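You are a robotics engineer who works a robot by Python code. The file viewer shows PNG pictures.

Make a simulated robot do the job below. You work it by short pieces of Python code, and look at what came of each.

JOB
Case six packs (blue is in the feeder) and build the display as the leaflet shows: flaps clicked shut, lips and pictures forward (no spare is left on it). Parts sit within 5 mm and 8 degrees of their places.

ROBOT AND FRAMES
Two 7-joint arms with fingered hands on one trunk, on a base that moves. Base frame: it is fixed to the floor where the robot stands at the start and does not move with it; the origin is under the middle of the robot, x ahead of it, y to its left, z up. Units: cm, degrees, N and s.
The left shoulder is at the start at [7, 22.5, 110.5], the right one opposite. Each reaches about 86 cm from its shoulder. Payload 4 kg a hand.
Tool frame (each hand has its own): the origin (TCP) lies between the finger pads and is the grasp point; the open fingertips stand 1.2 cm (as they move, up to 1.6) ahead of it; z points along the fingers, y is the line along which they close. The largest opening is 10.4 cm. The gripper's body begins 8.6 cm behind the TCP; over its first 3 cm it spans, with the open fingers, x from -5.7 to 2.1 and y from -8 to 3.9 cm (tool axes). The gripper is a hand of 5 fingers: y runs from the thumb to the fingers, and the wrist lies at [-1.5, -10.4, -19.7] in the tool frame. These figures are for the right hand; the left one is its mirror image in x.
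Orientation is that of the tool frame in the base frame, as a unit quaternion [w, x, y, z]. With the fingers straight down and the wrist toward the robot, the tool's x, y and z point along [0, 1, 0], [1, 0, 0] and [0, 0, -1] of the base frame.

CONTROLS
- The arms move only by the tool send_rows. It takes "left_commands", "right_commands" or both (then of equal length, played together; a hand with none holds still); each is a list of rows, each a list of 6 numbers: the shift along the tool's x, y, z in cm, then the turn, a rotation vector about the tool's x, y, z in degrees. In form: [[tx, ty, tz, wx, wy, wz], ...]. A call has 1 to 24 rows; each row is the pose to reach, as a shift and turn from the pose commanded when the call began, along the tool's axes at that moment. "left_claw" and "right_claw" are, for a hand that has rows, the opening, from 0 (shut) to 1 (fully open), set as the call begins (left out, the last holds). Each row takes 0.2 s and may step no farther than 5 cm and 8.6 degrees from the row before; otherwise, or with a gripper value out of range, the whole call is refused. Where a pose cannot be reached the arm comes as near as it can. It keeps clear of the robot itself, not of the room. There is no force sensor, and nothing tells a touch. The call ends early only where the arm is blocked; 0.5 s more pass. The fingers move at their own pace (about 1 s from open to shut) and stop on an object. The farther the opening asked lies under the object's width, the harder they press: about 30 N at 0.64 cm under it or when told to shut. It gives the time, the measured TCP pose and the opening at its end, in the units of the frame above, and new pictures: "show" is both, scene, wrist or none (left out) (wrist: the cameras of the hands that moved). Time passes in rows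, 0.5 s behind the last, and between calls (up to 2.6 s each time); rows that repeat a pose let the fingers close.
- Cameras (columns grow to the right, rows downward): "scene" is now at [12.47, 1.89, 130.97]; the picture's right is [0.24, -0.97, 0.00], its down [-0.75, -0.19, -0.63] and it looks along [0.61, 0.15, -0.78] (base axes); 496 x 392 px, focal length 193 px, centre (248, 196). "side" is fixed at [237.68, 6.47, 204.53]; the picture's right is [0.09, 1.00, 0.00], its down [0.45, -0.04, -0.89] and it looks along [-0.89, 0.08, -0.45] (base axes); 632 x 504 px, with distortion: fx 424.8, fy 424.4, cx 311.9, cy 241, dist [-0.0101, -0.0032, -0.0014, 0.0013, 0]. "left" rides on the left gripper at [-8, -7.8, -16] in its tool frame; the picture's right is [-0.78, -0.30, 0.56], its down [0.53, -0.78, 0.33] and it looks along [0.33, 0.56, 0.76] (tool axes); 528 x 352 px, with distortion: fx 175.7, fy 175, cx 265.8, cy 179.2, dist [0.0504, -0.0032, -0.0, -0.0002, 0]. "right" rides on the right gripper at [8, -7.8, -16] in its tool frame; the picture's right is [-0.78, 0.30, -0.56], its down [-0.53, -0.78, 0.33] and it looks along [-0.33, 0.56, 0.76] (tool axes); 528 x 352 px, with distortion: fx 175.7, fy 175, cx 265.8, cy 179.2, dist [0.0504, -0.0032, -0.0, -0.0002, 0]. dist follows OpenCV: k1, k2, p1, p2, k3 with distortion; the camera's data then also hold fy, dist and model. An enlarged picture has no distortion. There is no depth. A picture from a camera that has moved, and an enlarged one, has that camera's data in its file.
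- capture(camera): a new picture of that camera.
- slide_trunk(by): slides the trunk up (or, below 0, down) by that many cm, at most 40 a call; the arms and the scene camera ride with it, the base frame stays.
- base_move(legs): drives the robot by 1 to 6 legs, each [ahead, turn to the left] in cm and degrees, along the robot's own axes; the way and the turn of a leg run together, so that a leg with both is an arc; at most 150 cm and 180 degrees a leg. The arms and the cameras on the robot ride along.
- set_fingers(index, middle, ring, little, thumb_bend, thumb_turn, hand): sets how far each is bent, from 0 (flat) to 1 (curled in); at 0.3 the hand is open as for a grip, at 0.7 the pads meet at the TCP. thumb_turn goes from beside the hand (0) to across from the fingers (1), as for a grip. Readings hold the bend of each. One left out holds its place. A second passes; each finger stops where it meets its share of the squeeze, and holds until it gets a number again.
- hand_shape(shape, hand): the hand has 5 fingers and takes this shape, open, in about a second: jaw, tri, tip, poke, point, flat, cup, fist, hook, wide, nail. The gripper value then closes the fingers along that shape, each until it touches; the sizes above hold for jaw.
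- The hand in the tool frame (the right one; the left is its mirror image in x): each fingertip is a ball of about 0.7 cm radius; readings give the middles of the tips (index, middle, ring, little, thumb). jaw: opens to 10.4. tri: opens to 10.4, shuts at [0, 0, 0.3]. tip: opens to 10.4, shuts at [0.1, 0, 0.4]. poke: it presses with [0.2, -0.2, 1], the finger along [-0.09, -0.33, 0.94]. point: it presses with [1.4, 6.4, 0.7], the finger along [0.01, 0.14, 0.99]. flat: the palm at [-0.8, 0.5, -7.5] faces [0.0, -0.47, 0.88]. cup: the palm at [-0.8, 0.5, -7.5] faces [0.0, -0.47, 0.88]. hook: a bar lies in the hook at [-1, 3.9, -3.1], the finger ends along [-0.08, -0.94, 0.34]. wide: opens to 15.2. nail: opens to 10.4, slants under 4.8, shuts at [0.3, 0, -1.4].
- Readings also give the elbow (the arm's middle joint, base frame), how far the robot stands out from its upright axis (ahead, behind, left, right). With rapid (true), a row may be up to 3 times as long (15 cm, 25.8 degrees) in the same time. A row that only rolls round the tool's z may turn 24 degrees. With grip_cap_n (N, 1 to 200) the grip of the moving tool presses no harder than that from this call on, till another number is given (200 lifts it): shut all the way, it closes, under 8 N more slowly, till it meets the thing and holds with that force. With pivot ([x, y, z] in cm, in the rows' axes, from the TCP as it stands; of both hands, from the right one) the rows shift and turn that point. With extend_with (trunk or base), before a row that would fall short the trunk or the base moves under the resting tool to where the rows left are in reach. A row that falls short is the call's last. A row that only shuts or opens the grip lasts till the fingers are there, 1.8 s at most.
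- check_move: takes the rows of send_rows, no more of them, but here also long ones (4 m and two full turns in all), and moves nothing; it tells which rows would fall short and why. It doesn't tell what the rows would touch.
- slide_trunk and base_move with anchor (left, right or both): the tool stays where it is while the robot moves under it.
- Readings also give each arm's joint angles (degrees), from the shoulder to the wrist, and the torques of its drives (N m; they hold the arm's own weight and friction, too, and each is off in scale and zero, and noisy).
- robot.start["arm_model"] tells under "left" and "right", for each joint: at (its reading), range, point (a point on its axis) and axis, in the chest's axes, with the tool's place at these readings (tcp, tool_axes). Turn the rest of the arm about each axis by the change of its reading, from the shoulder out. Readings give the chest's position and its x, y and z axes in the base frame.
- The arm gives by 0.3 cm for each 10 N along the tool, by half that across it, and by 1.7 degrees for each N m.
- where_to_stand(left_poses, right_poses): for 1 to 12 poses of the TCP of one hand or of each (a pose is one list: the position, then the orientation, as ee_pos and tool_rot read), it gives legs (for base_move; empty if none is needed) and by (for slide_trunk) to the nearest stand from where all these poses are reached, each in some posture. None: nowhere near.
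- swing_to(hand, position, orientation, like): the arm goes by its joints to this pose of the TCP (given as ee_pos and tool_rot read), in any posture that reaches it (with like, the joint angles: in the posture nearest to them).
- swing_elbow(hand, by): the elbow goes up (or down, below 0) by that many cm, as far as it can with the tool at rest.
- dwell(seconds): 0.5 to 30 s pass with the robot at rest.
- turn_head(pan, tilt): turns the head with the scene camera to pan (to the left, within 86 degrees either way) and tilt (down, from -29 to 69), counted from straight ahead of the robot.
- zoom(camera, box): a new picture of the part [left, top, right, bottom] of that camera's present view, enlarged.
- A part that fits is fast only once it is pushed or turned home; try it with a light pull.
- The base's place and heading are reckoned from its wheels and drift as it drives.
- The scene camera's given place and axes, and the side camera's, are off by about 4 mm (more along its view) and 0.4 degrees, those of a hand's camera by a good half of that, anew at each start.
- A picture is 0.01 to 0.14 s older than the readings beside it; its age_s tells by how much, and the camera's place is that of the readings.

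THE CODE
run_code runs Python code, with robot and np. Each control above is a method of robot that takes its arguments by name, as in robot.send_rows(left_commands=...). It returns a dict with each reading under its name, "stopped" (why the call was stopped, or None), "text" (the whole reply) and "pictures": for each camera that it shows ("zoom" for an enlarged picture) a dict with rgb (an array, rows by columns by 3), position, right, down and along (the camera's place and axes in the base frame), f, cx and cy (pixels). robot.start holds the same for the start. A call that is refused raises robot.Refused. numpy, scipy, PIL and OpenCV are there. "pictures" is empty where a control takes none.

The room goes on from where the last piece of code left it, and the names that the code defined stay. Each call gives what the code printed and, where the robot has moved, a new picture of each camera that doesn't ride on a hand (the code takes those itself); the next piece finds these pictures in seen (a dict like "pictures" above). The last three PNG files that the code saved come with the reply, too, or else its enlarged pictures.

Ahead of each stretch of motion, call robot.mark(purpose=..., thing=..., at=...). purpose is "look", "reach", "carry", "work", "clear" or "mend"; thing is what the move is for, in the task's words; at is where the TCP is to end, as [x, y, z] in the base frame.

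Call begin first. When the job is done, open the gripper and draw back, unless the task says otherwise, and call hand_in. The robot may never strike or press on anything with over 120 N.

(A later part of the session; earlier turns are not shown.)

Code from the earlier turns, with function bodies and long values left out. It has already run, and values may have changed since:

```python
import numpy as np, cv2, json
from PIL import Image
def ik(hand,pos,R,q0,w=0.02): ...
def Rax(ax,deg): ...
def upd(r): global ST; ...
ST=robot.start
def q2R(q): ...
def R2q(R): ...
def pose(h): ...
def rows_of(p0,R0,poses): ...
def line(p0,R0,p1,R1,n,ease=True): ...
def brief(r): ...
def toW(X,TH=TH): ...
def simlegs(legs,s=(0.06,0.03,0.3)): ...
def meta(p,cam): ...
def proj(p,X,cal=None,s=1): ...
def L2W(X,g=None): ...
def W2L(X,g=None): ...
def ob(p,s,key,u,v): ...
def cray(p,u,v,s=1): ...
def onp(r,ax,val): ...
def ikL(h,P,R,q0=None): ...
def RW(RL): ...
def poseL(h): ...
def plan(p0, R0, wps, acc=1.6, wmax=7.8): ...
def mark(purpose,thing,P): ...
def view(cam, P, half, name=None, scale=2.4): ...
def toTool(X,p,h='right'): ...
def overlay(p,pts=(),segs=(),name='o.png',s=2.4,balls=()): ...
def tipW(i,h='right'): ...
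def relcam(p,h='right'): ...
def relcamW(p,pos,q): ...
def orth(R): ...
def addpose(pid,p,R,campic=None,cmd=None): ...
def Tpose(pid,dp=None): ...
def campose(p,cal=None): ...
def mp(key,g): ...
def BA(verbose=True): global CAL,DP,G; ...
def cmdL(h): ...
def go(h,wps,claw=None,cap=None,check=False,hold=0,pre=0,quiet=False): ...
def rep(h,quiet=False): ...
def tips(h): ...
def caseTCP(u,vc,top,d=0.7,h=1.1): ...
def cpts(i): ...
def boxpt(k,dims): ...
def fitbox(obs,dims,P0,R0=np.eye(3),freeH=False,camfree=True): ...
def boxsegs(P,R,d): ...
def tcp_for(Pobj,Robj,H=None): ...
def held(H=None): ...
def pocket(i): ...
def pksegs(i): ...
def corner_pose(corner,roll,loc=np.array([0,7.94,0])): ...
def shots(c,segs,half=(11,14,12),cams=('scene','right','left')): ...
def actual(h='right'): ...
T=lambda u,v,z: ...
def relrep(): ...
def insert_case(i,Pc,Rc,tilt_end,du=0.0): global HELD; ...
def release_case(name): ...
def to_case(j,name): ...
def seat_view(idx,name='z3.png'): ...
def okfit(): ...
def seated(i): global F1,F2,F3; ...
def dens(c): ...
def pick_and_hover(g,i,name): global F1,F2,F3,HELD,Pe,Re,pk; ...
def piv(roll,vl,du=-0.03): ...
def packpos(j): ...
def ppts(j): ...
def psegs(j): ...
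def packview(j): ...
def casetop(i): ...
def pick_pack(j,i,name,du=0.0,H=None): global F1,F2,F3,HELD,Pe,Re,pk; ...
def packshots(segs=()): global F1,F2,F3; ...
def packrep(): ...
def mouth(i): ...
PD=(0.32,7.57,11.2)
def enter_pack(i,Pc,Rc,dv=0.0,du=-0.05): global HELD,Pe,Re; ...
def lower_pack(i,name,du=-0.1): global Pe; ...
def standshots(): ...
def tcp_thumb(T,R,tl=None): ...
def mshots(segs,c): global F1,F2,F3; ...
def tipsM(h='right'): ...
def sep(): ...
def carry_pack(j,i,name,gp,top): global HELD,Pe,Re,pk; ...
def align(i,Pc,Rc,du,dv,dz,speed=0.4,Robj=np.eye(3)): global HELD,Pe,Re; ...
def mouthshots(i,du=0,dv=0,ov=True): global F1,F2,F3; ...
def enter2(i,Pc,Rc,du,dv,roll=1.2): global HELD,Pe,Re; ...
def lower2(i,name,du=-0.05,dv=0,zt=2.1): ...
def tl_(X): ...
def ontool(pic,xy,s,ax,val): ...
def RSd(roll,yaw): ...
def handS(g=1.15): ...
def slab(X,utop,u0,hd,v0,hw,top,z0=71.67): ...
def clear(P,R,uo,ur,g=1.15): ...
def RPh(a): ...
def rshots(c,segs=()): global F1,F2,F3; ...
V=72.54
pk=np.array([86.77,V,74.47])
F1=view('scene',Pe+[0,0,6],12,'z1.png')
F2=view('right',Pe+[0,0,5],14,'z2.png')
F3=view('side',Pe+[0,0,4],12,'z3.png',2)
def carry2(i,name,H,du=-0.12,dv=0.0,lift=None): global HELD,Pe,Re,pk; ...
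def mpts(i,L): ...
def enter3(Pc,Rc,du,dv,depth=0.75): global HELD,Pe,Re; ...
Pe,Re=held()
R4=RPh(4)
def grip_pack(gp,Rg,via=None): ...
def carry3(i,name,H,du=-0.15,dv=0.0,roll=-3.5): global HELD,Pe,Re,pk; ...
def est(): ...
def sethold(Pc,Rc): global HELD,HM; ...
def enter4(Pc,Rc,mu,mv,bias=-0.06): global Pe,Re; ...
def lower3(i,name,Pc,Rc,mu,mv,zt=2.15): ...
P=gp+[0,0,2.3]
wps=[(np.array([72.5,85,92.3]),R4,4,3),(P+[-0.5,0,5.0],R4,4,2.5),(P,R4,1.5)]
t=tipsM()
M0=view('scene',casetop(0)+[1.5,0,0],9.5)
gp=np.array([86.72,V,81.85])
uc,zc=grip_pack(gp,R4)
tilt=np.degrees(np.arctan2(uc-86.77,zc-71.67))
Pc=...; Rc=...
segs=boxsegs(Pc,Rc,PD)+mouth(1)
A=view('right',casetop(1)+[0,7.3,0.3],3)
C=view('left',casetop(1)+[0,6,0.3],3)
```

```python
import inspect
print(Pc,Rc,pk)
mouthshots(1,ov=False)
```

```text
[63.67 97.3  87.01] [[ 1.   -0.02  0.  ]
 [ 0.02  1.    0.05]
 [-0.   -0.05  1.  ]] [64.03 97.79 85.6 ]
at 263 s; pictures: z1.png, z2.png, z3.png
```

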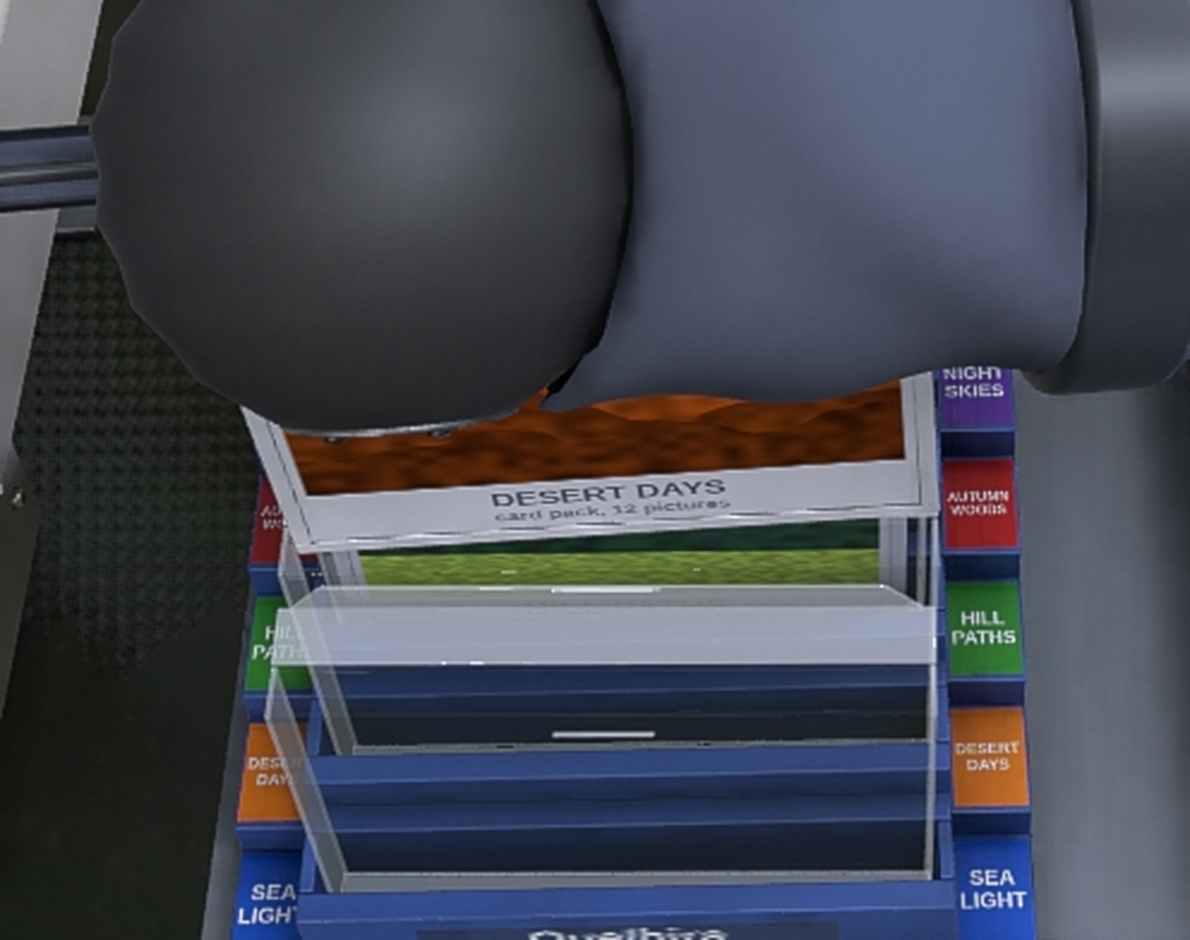

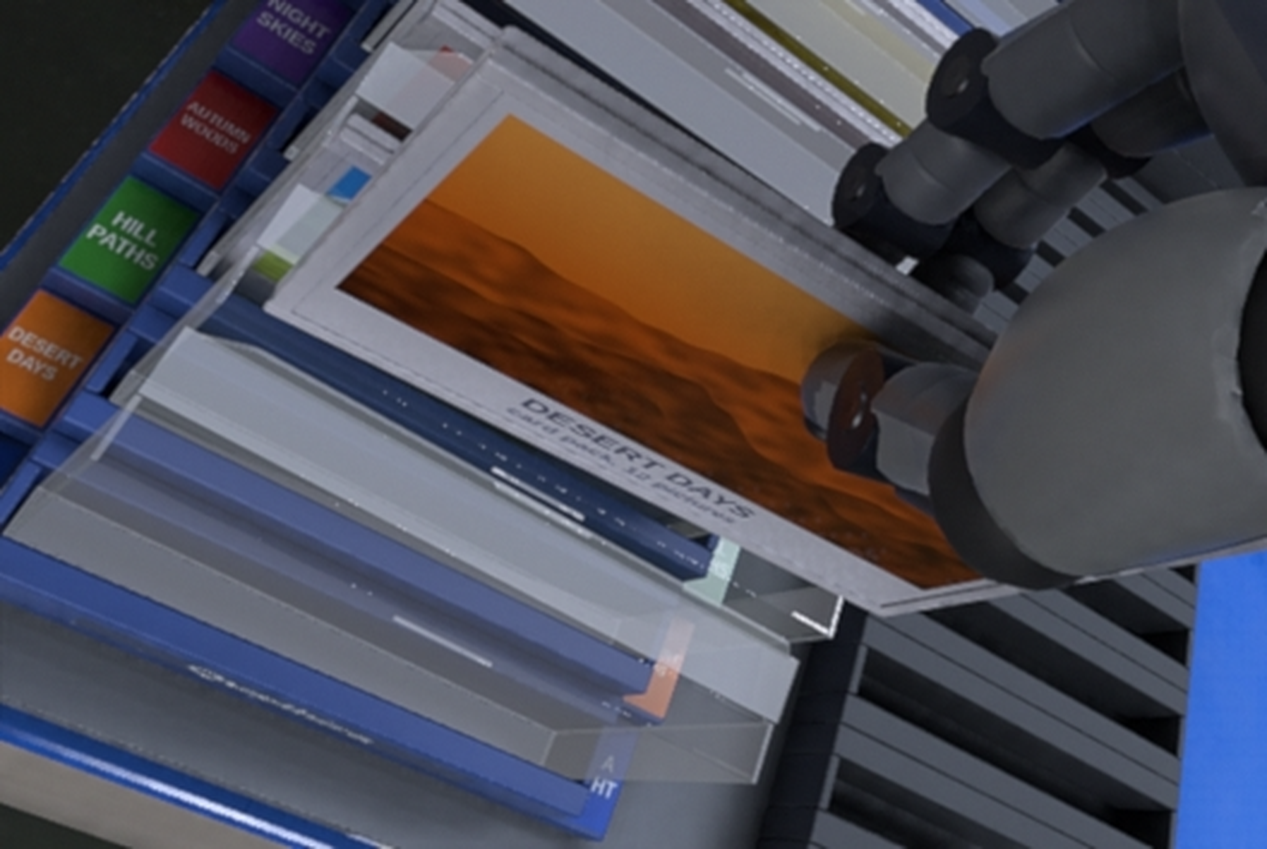

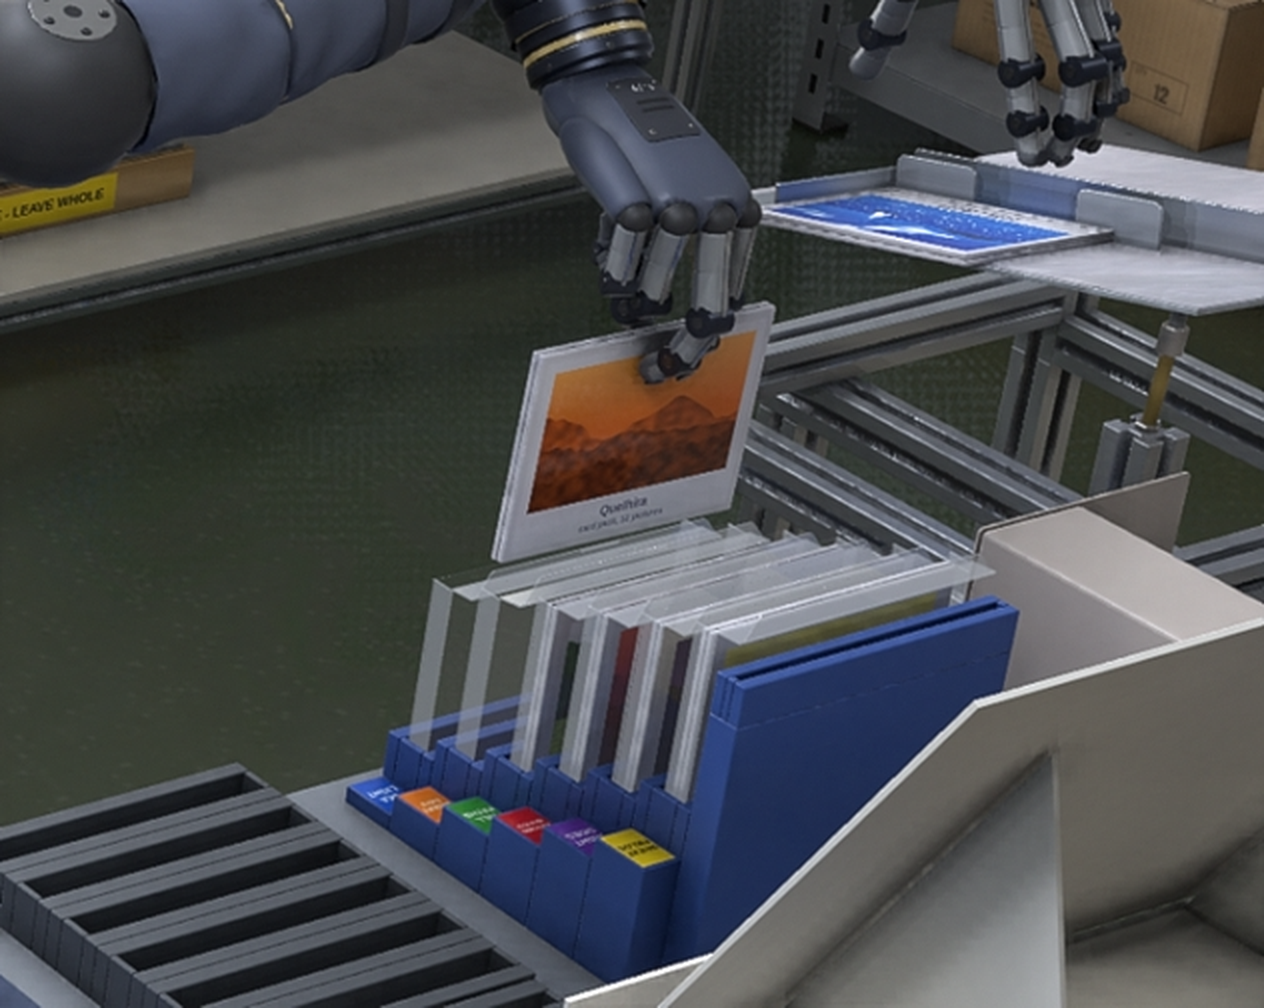

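```python
pk=casetop(1)
mark('carry','orange pack',pk+[0,0,2.15])
enter4(Pc,Rc,-0.13,-0.22,bias=0.0)
```

```text
corr [ 0.12 -0.12 -0.  ]
t=266.1 right cmd [64.11 97.72 94.31] err [ 0.08  0.21 -0.21 -0.53  0.09  0.26] gap 0.29 q [69, 8, -89, 107, 28, -99, 91] chest 123.21
(np.float64(1.65), [[0.77, 0.65, 0.41], [-0.86, 0.83, 0.43], [-0.25, -0.91, 0.26]])
at 266 s; pictures: scene, side, z1.png, z2.png
```

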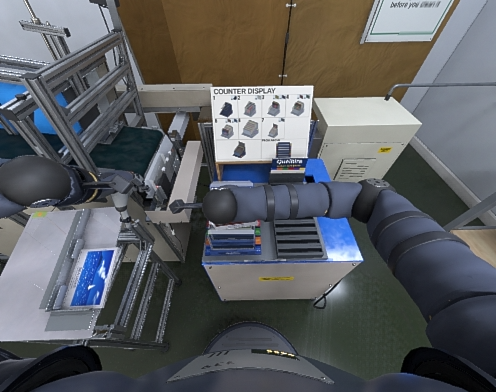

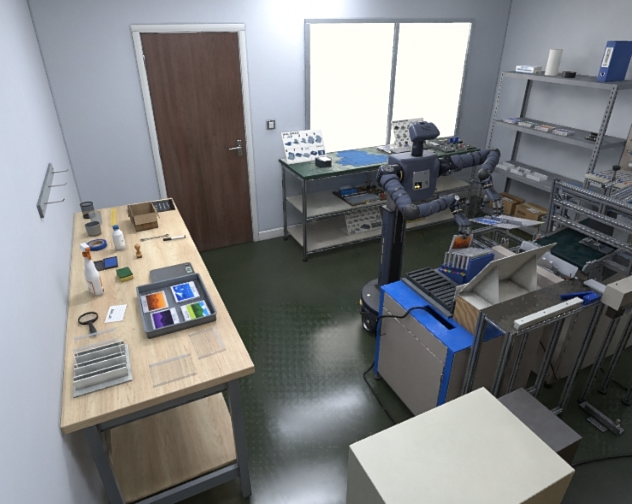

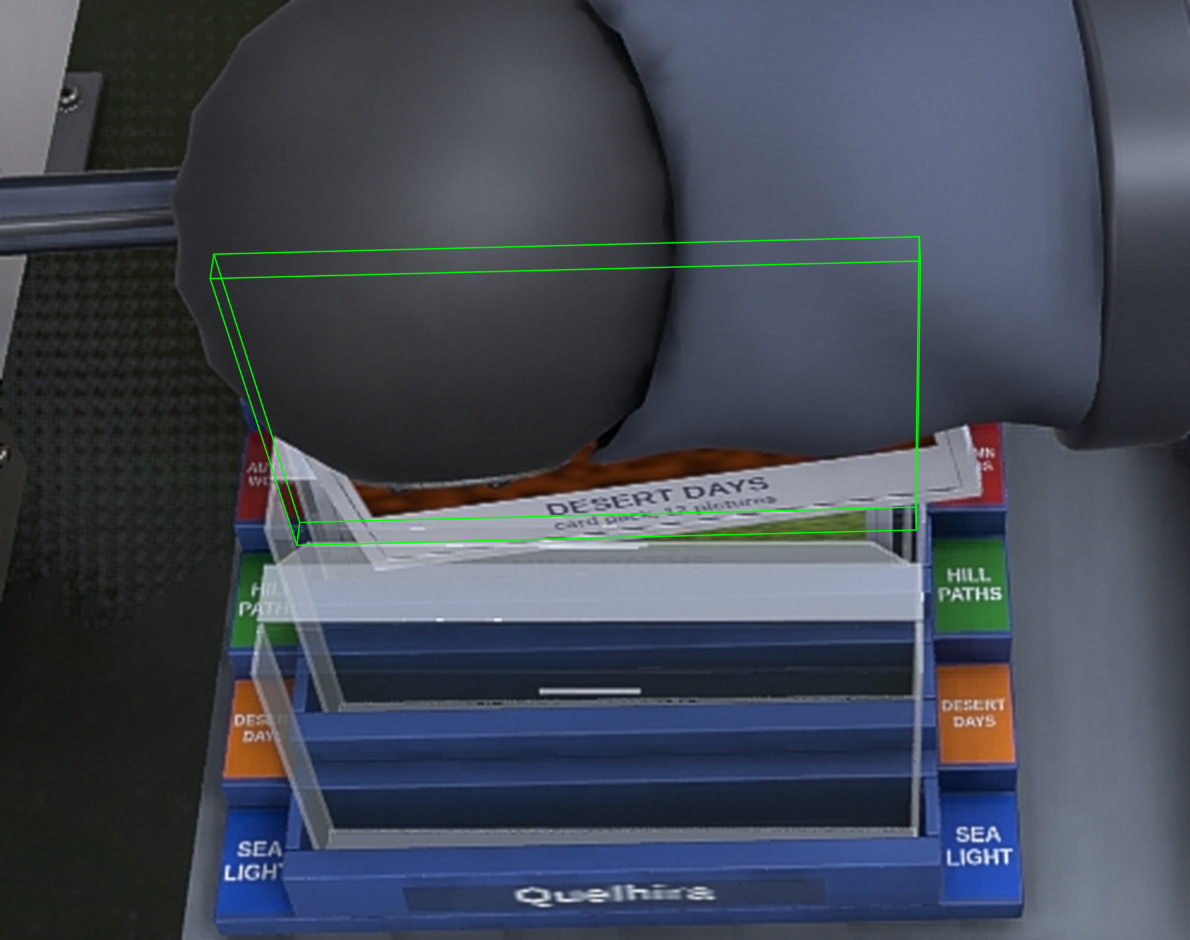

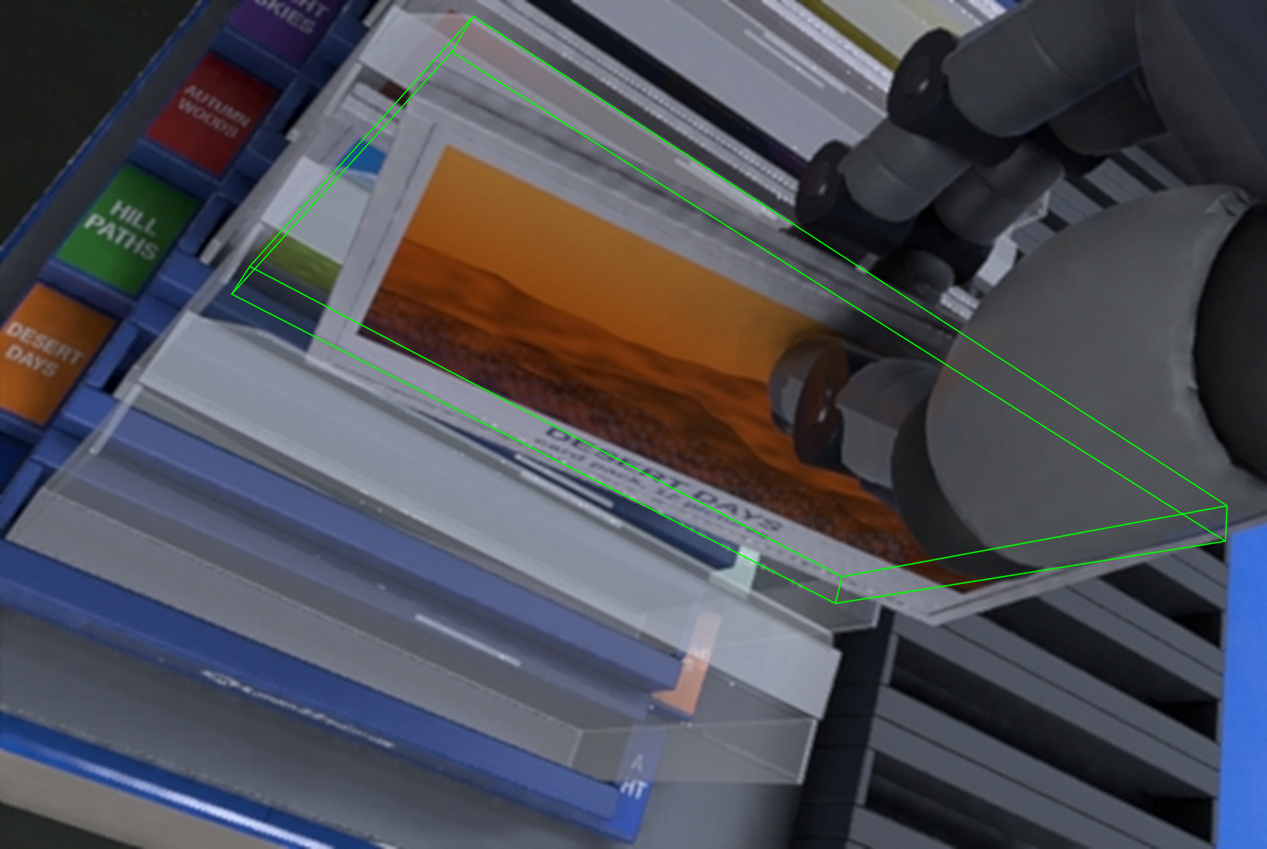

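```python
mouthshots(1,ov=False)
```

```text
at 266 s; pictures: z1.png, z2.png, z3.png
```

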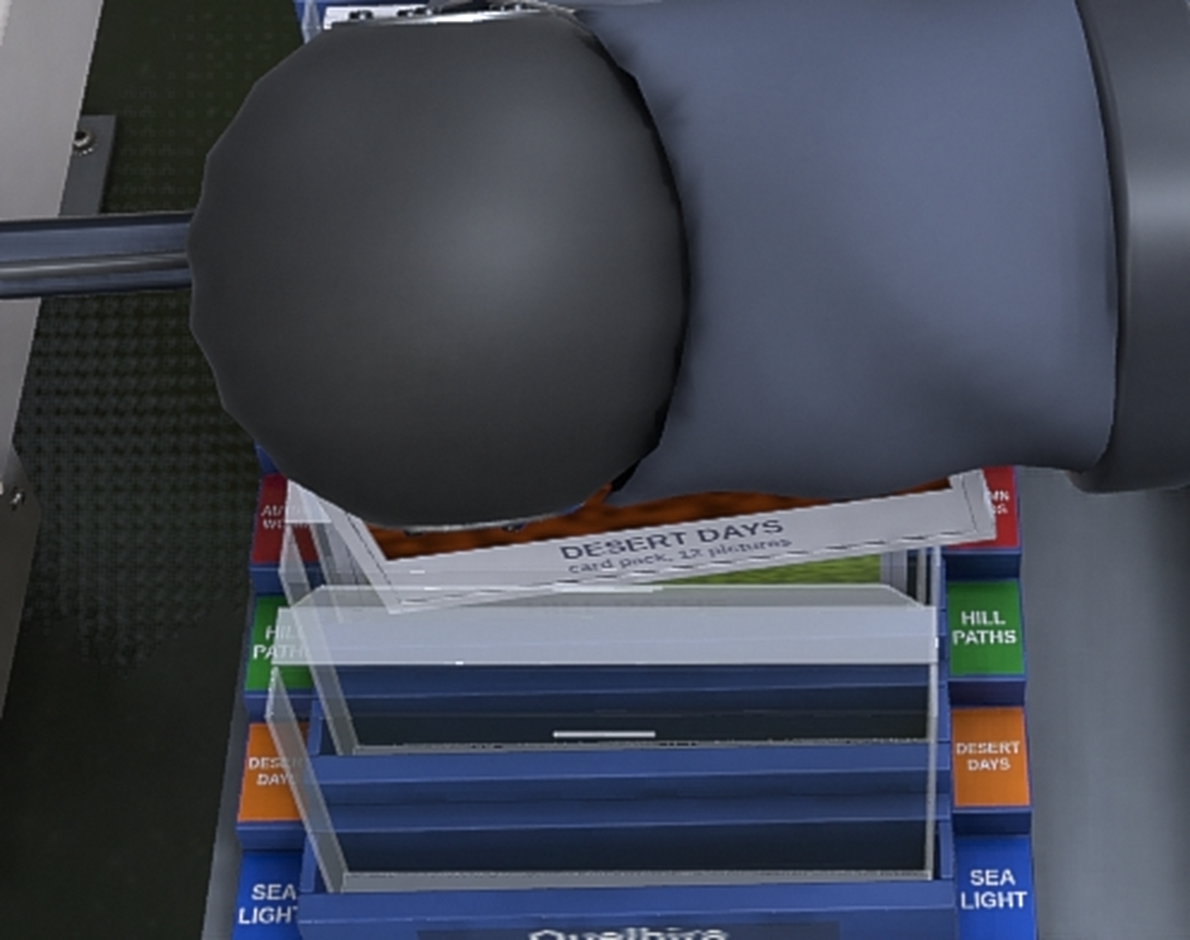

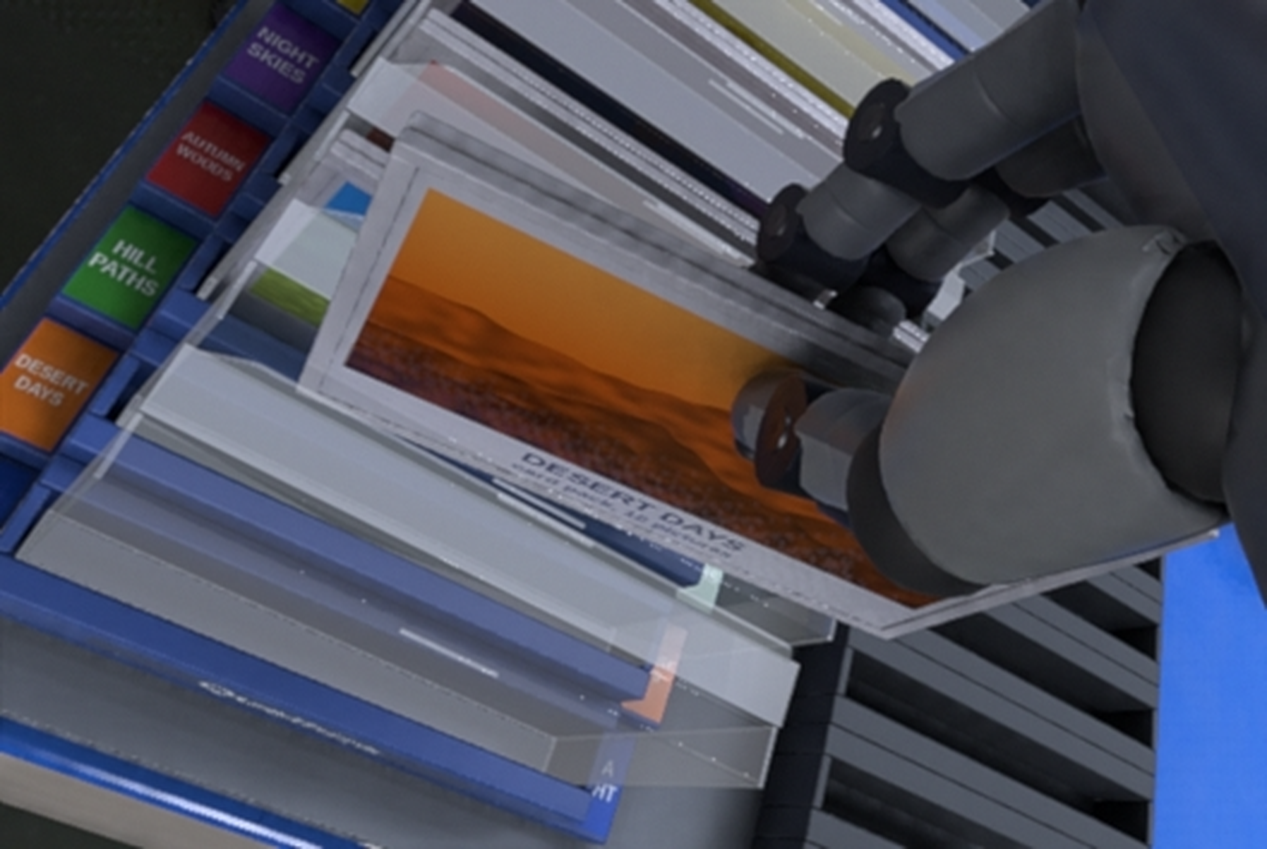

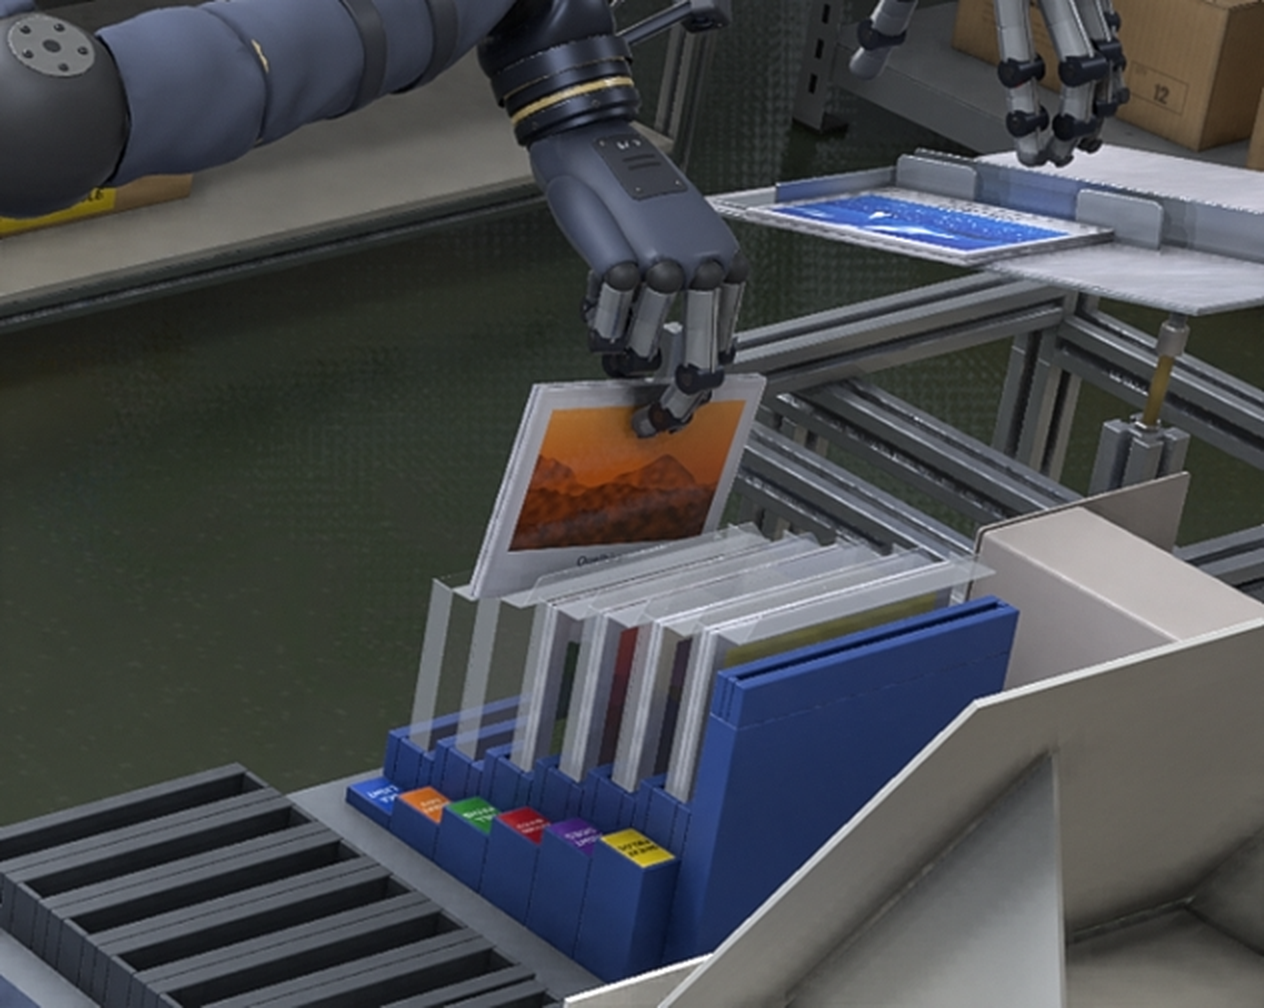

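```python
Pc,Rc=fitbox([(F1,2.4,{'bFL':(389,614),'bFR':(996,539)}),(F2,2.4,{'tBL':(417,111),'tFL':(396,143),'bFL':(297,389),'bFR':(884,638)}),(F3,2,{'tBL':(767,376),'tBR':(537,388),'bBR':(473,597)})],PD,pk+[0,-1.5,-1],Rax('x',-10))
for k in ['bFL','bBL','bFR','bBR']: print(k,Pc+Rc@boxpt(k,PD)-pk)
segs=boxsegs(Pc,Rc,PD)+[(a+[-0.15,-0.2,0],b+[-0.15,-0.2,0]) for a,b in mouth(1)]
overlay(F1,segs=segs,name='z1.png'); overlay(F2,segs=segs,name='z2.png'); overlay(F3,segs=segs,name='z3.png',s=2)
print(poseL('right')[0]-pk)
```

```text
bottom [63.94 95.79 84.5 ] rot [-10.25  -0.13   0.49] H 11.2 sd [  0.03   0.03   0.04   0.18   0.28   0.18 100.  ] res [1, 0, 0, 1, 0, 0, 0, 0, -1, 0, -1, 0, -1, 0, 2, -1, 2, 0]
bFL [-0.48  5.44 -2.45]
bBL [ 0.16  5.45 -2.44]
bFR [-0.35 -9.45  0.25]
bBR [ 0.29 -9.45  0.25]
[0.16 0.14 8.5 ]
at 266 s; pictures: z1.png, z2.png, z3.png
```

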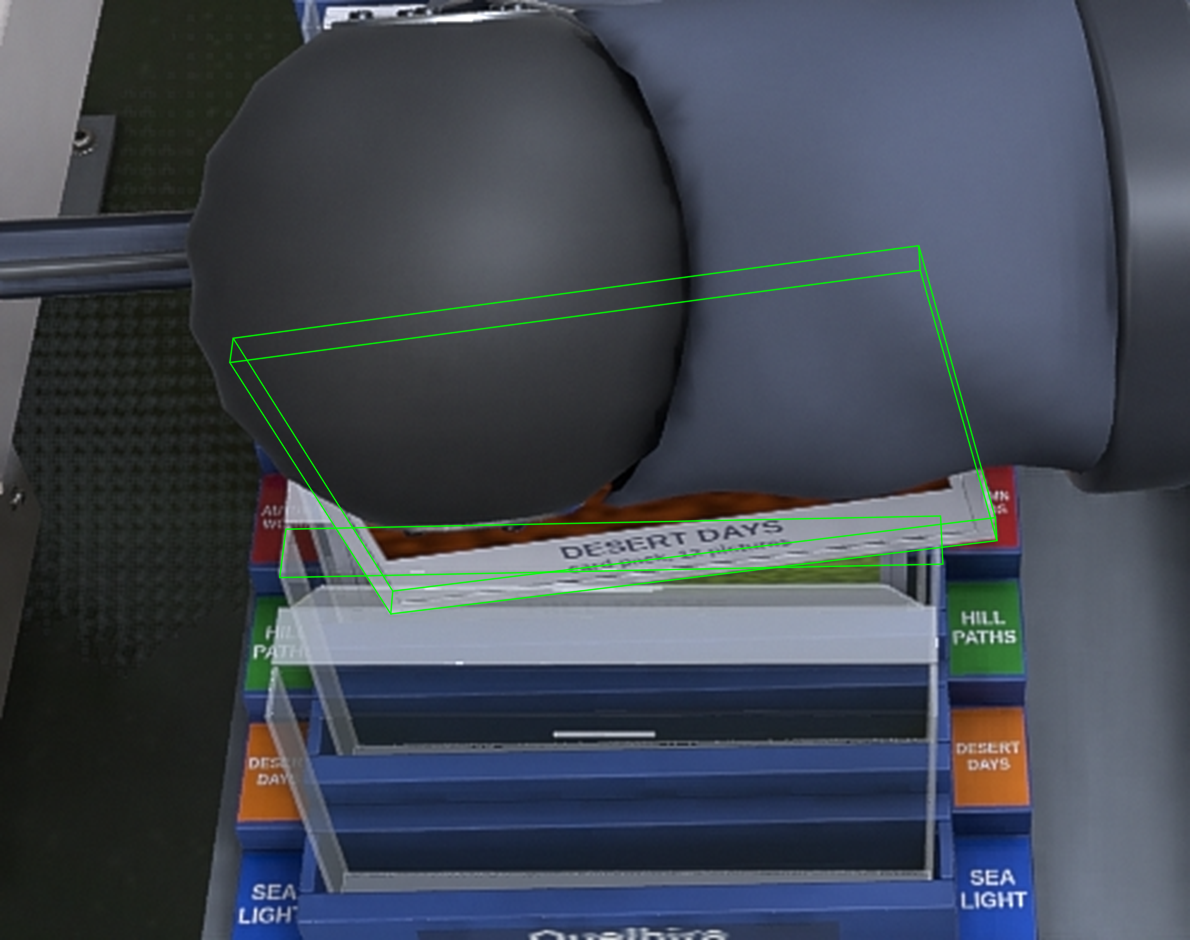

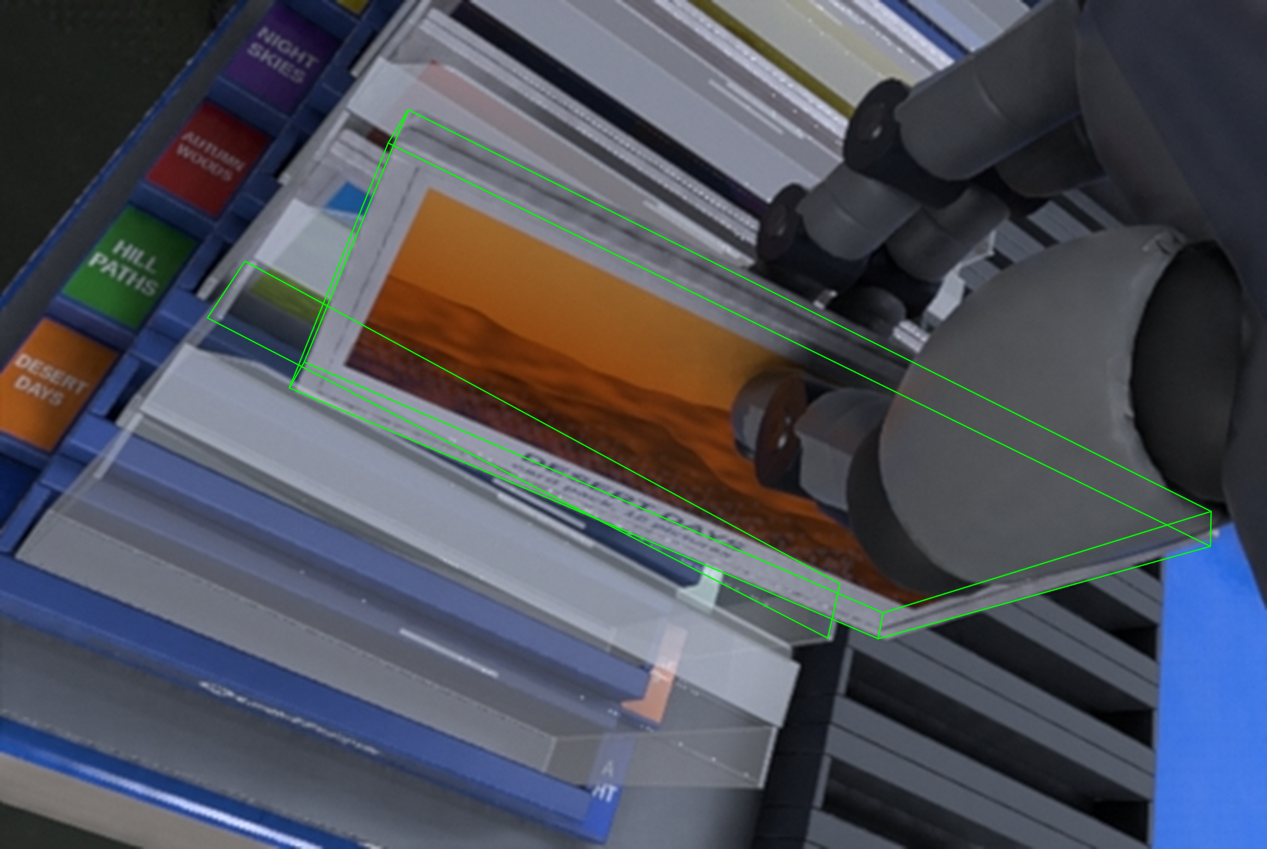

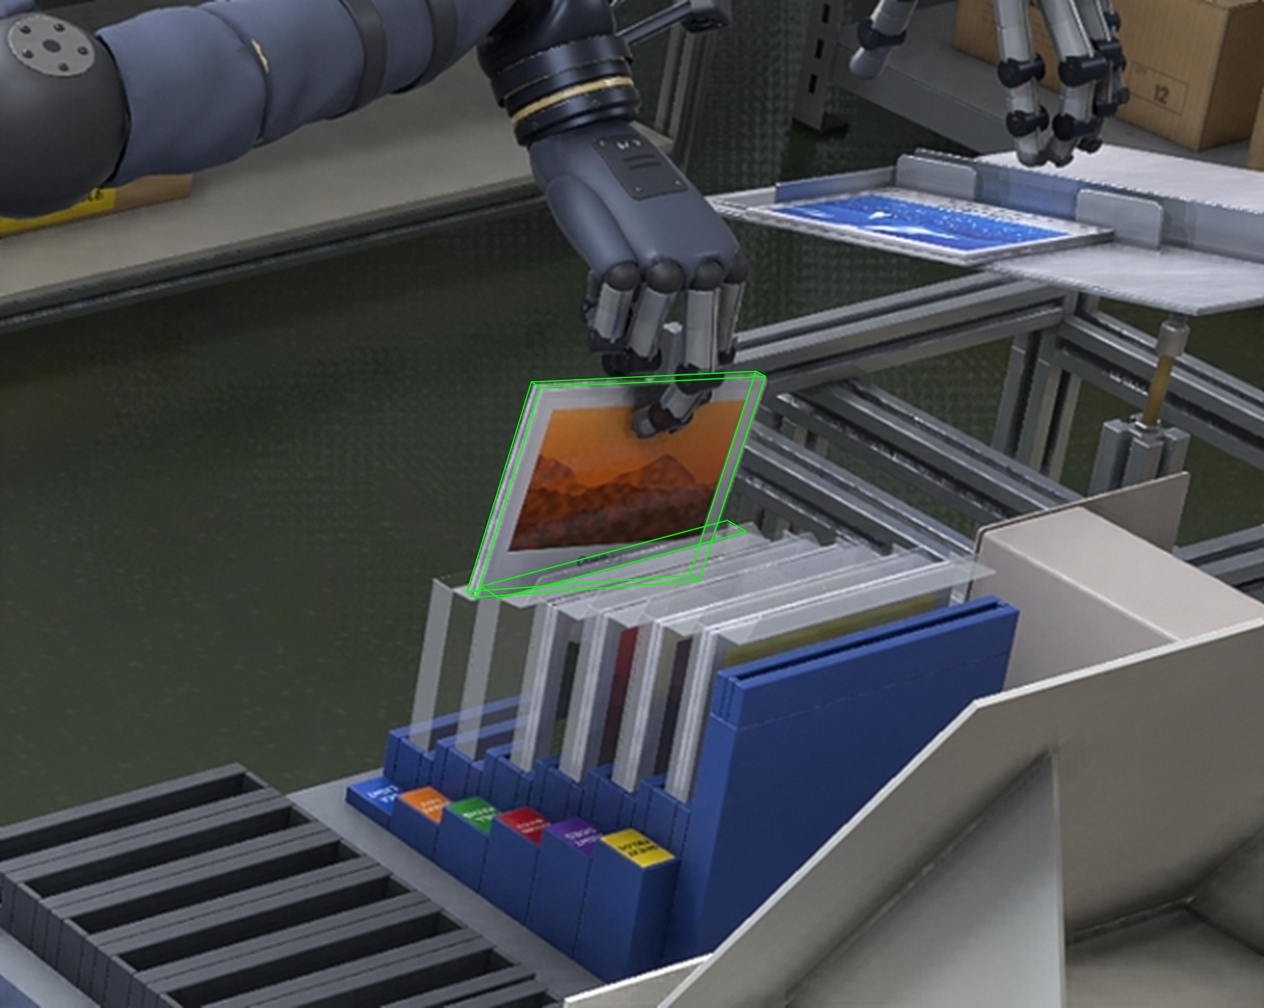

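```python
sethold(Pc,Rc)
def bycorner(c,r,yaw=-0.5,pit=0):
    Ro=Rax('z',yaw)@Rax('y',pit)@Rax('x',r)
    return tcp_for(pk+np.array(c)+Ro@[0,7.57,0],Ro)
A=bycorner((-0.15,-9.3,0.45),-10); B=bycorner((-0.22,-7.70,0.22),-7); C=bycorner((-0.22,-7.70,-0.6),-3.2); D=bycorner((-0.18,-7.77,-2.0),0)
for x in (A,B,C,D): print(x[0]-pk)
mark('mend','orange pack',D[0])
w=[(A[0],A[1],0.3),(B[0],B[1],0.4),(C[0],C[1],0.35),(D[0],D[1],0.45)]
if go('right',w,check=True):
    go('right',w); print(sep())
    Pe,Re=held(); mouthshots(1)
```

```text
[0.14 0.04 8.95]
[0.06 1.18 9.2 ]
[0.06 0.57 8.95]
[ 0.09 -0.05  7.99]
11 rows; every row is in reach
t=268.7 right cmd [64.12 97.74 93.59] err [-0.02 -0.03 -0.11 -0.25 -0.04 -0.24] gap 0.13 q [65, 14, -87, 111, 24, -92, 97] chest 123.26
(np.float64(1.62), [[0.84, 0.58, 0.45], [-0.84, 0.69, 0.41], [-0.17, -0.98, 0.29]])
at 269 s; pictures: scene, side, z1.png, z2.png, z3.png
```

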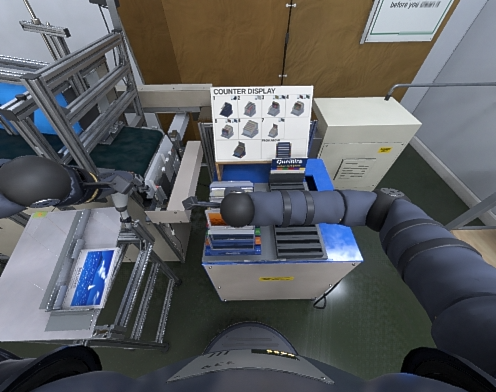

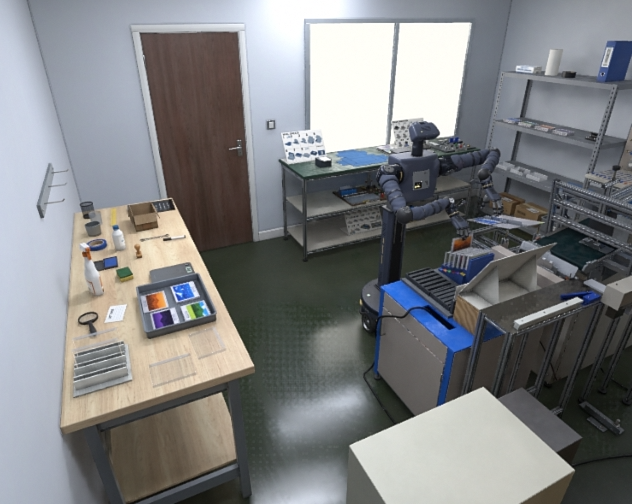

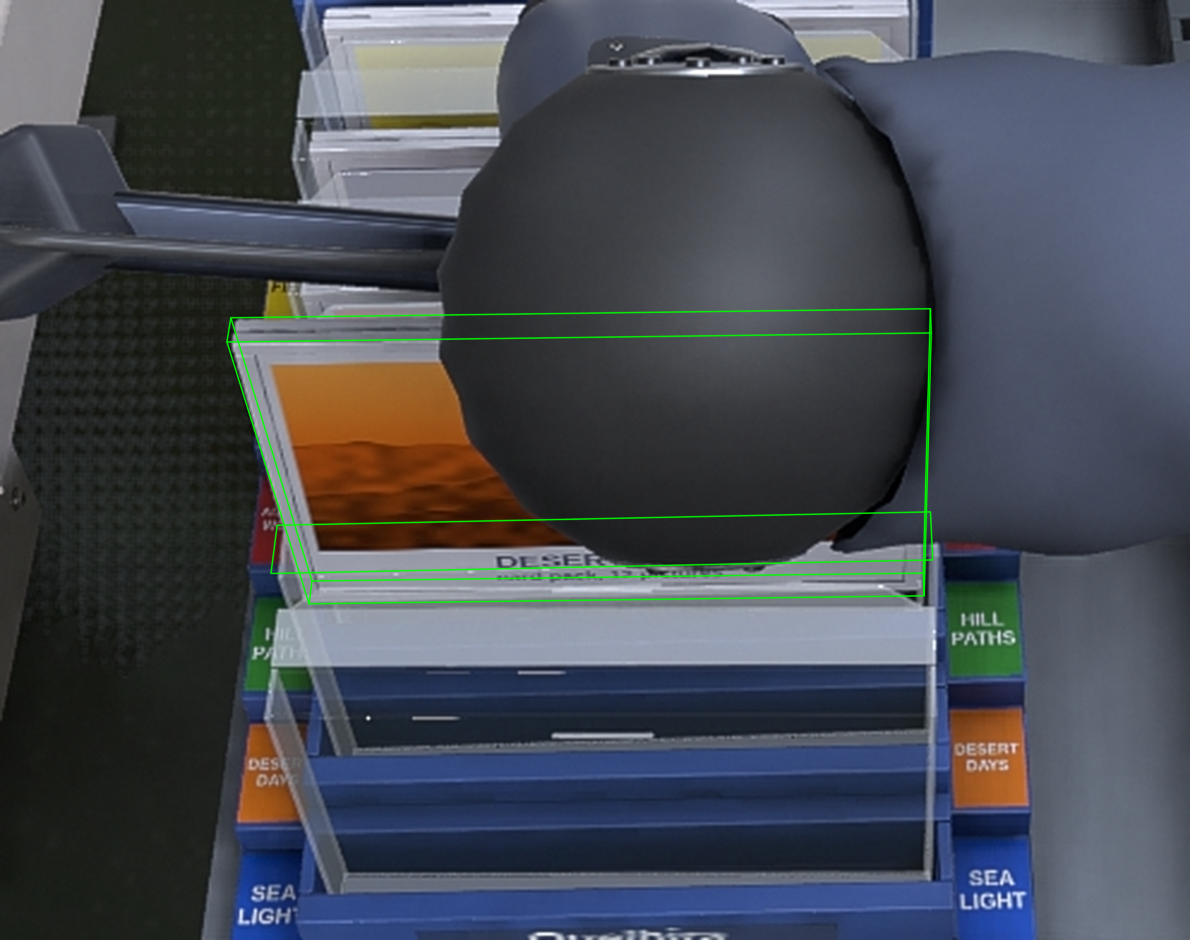

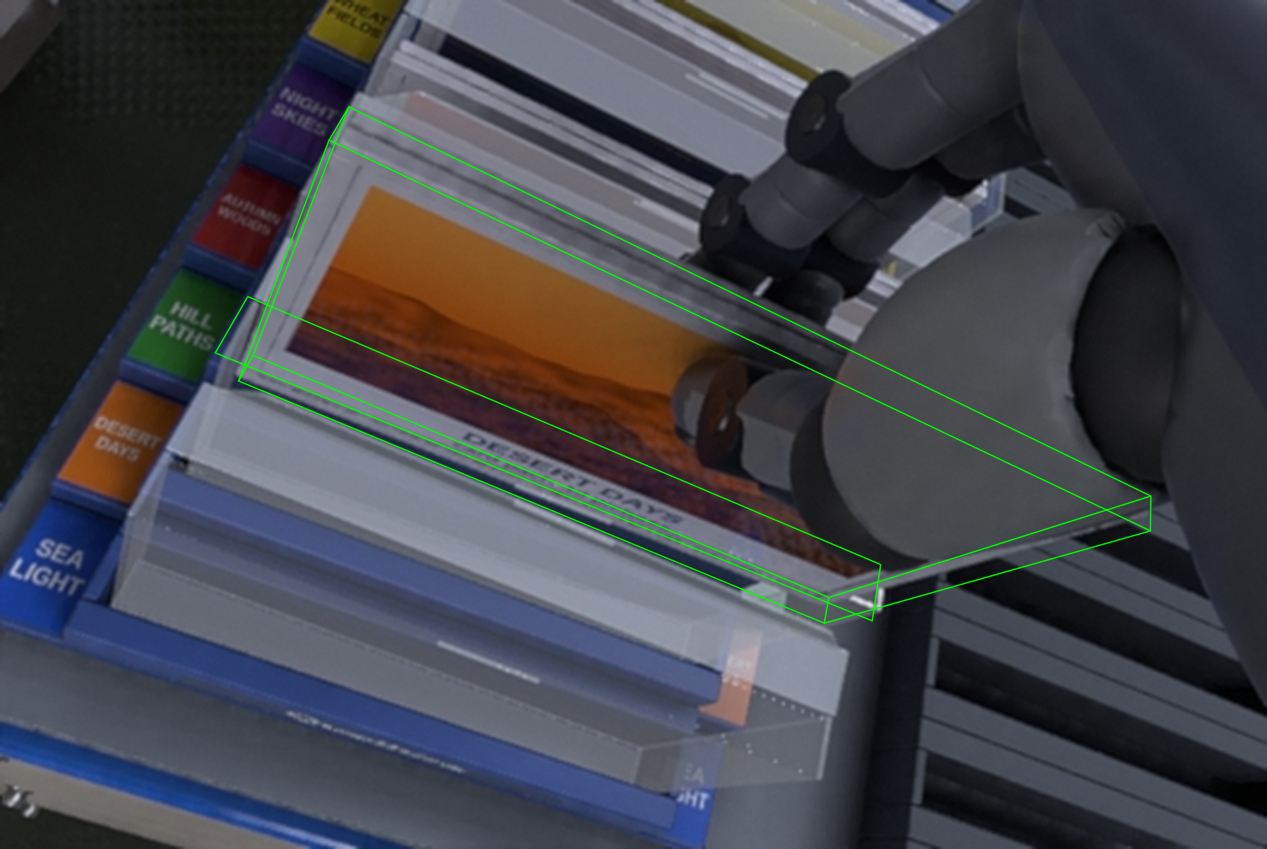

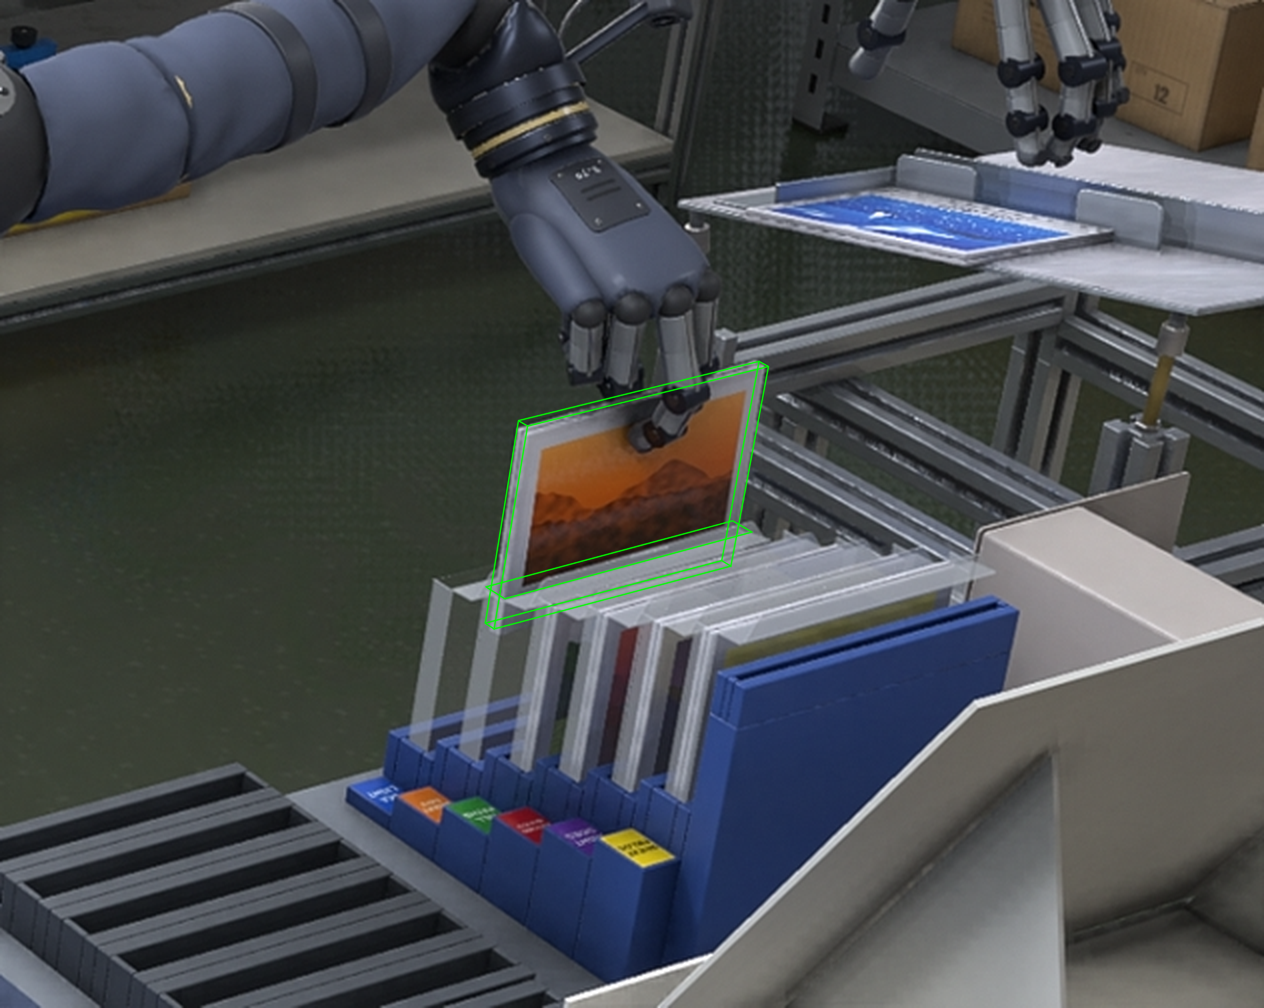

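```python
mark('carry','orange pack',pk+[0,0,2.25])
lower2(1,'orange pack',du=-0.08,dv=-0.05,zt=2.25)
standshots()
```

```text
t=270.3 right cmd [64.04 97.69 87.85] err [-0.08  0.04 -0.08 -0.25 -0.04 -0.24] gap 0.22 q [61, 14, -92, 107, 18, -86, 99] chest 123.12
t=272.7 right cmd [64.04 97.69 90.85] err [ 0.11 -0.04 -0.08 -0.25 -0.04 -0.24] gap 1.17 q [63, 14, -89, 109, 21, -89, 98] chest 123.12
at 273 s; pictures: scene, side, z1.png, z2.png, z3.png
```

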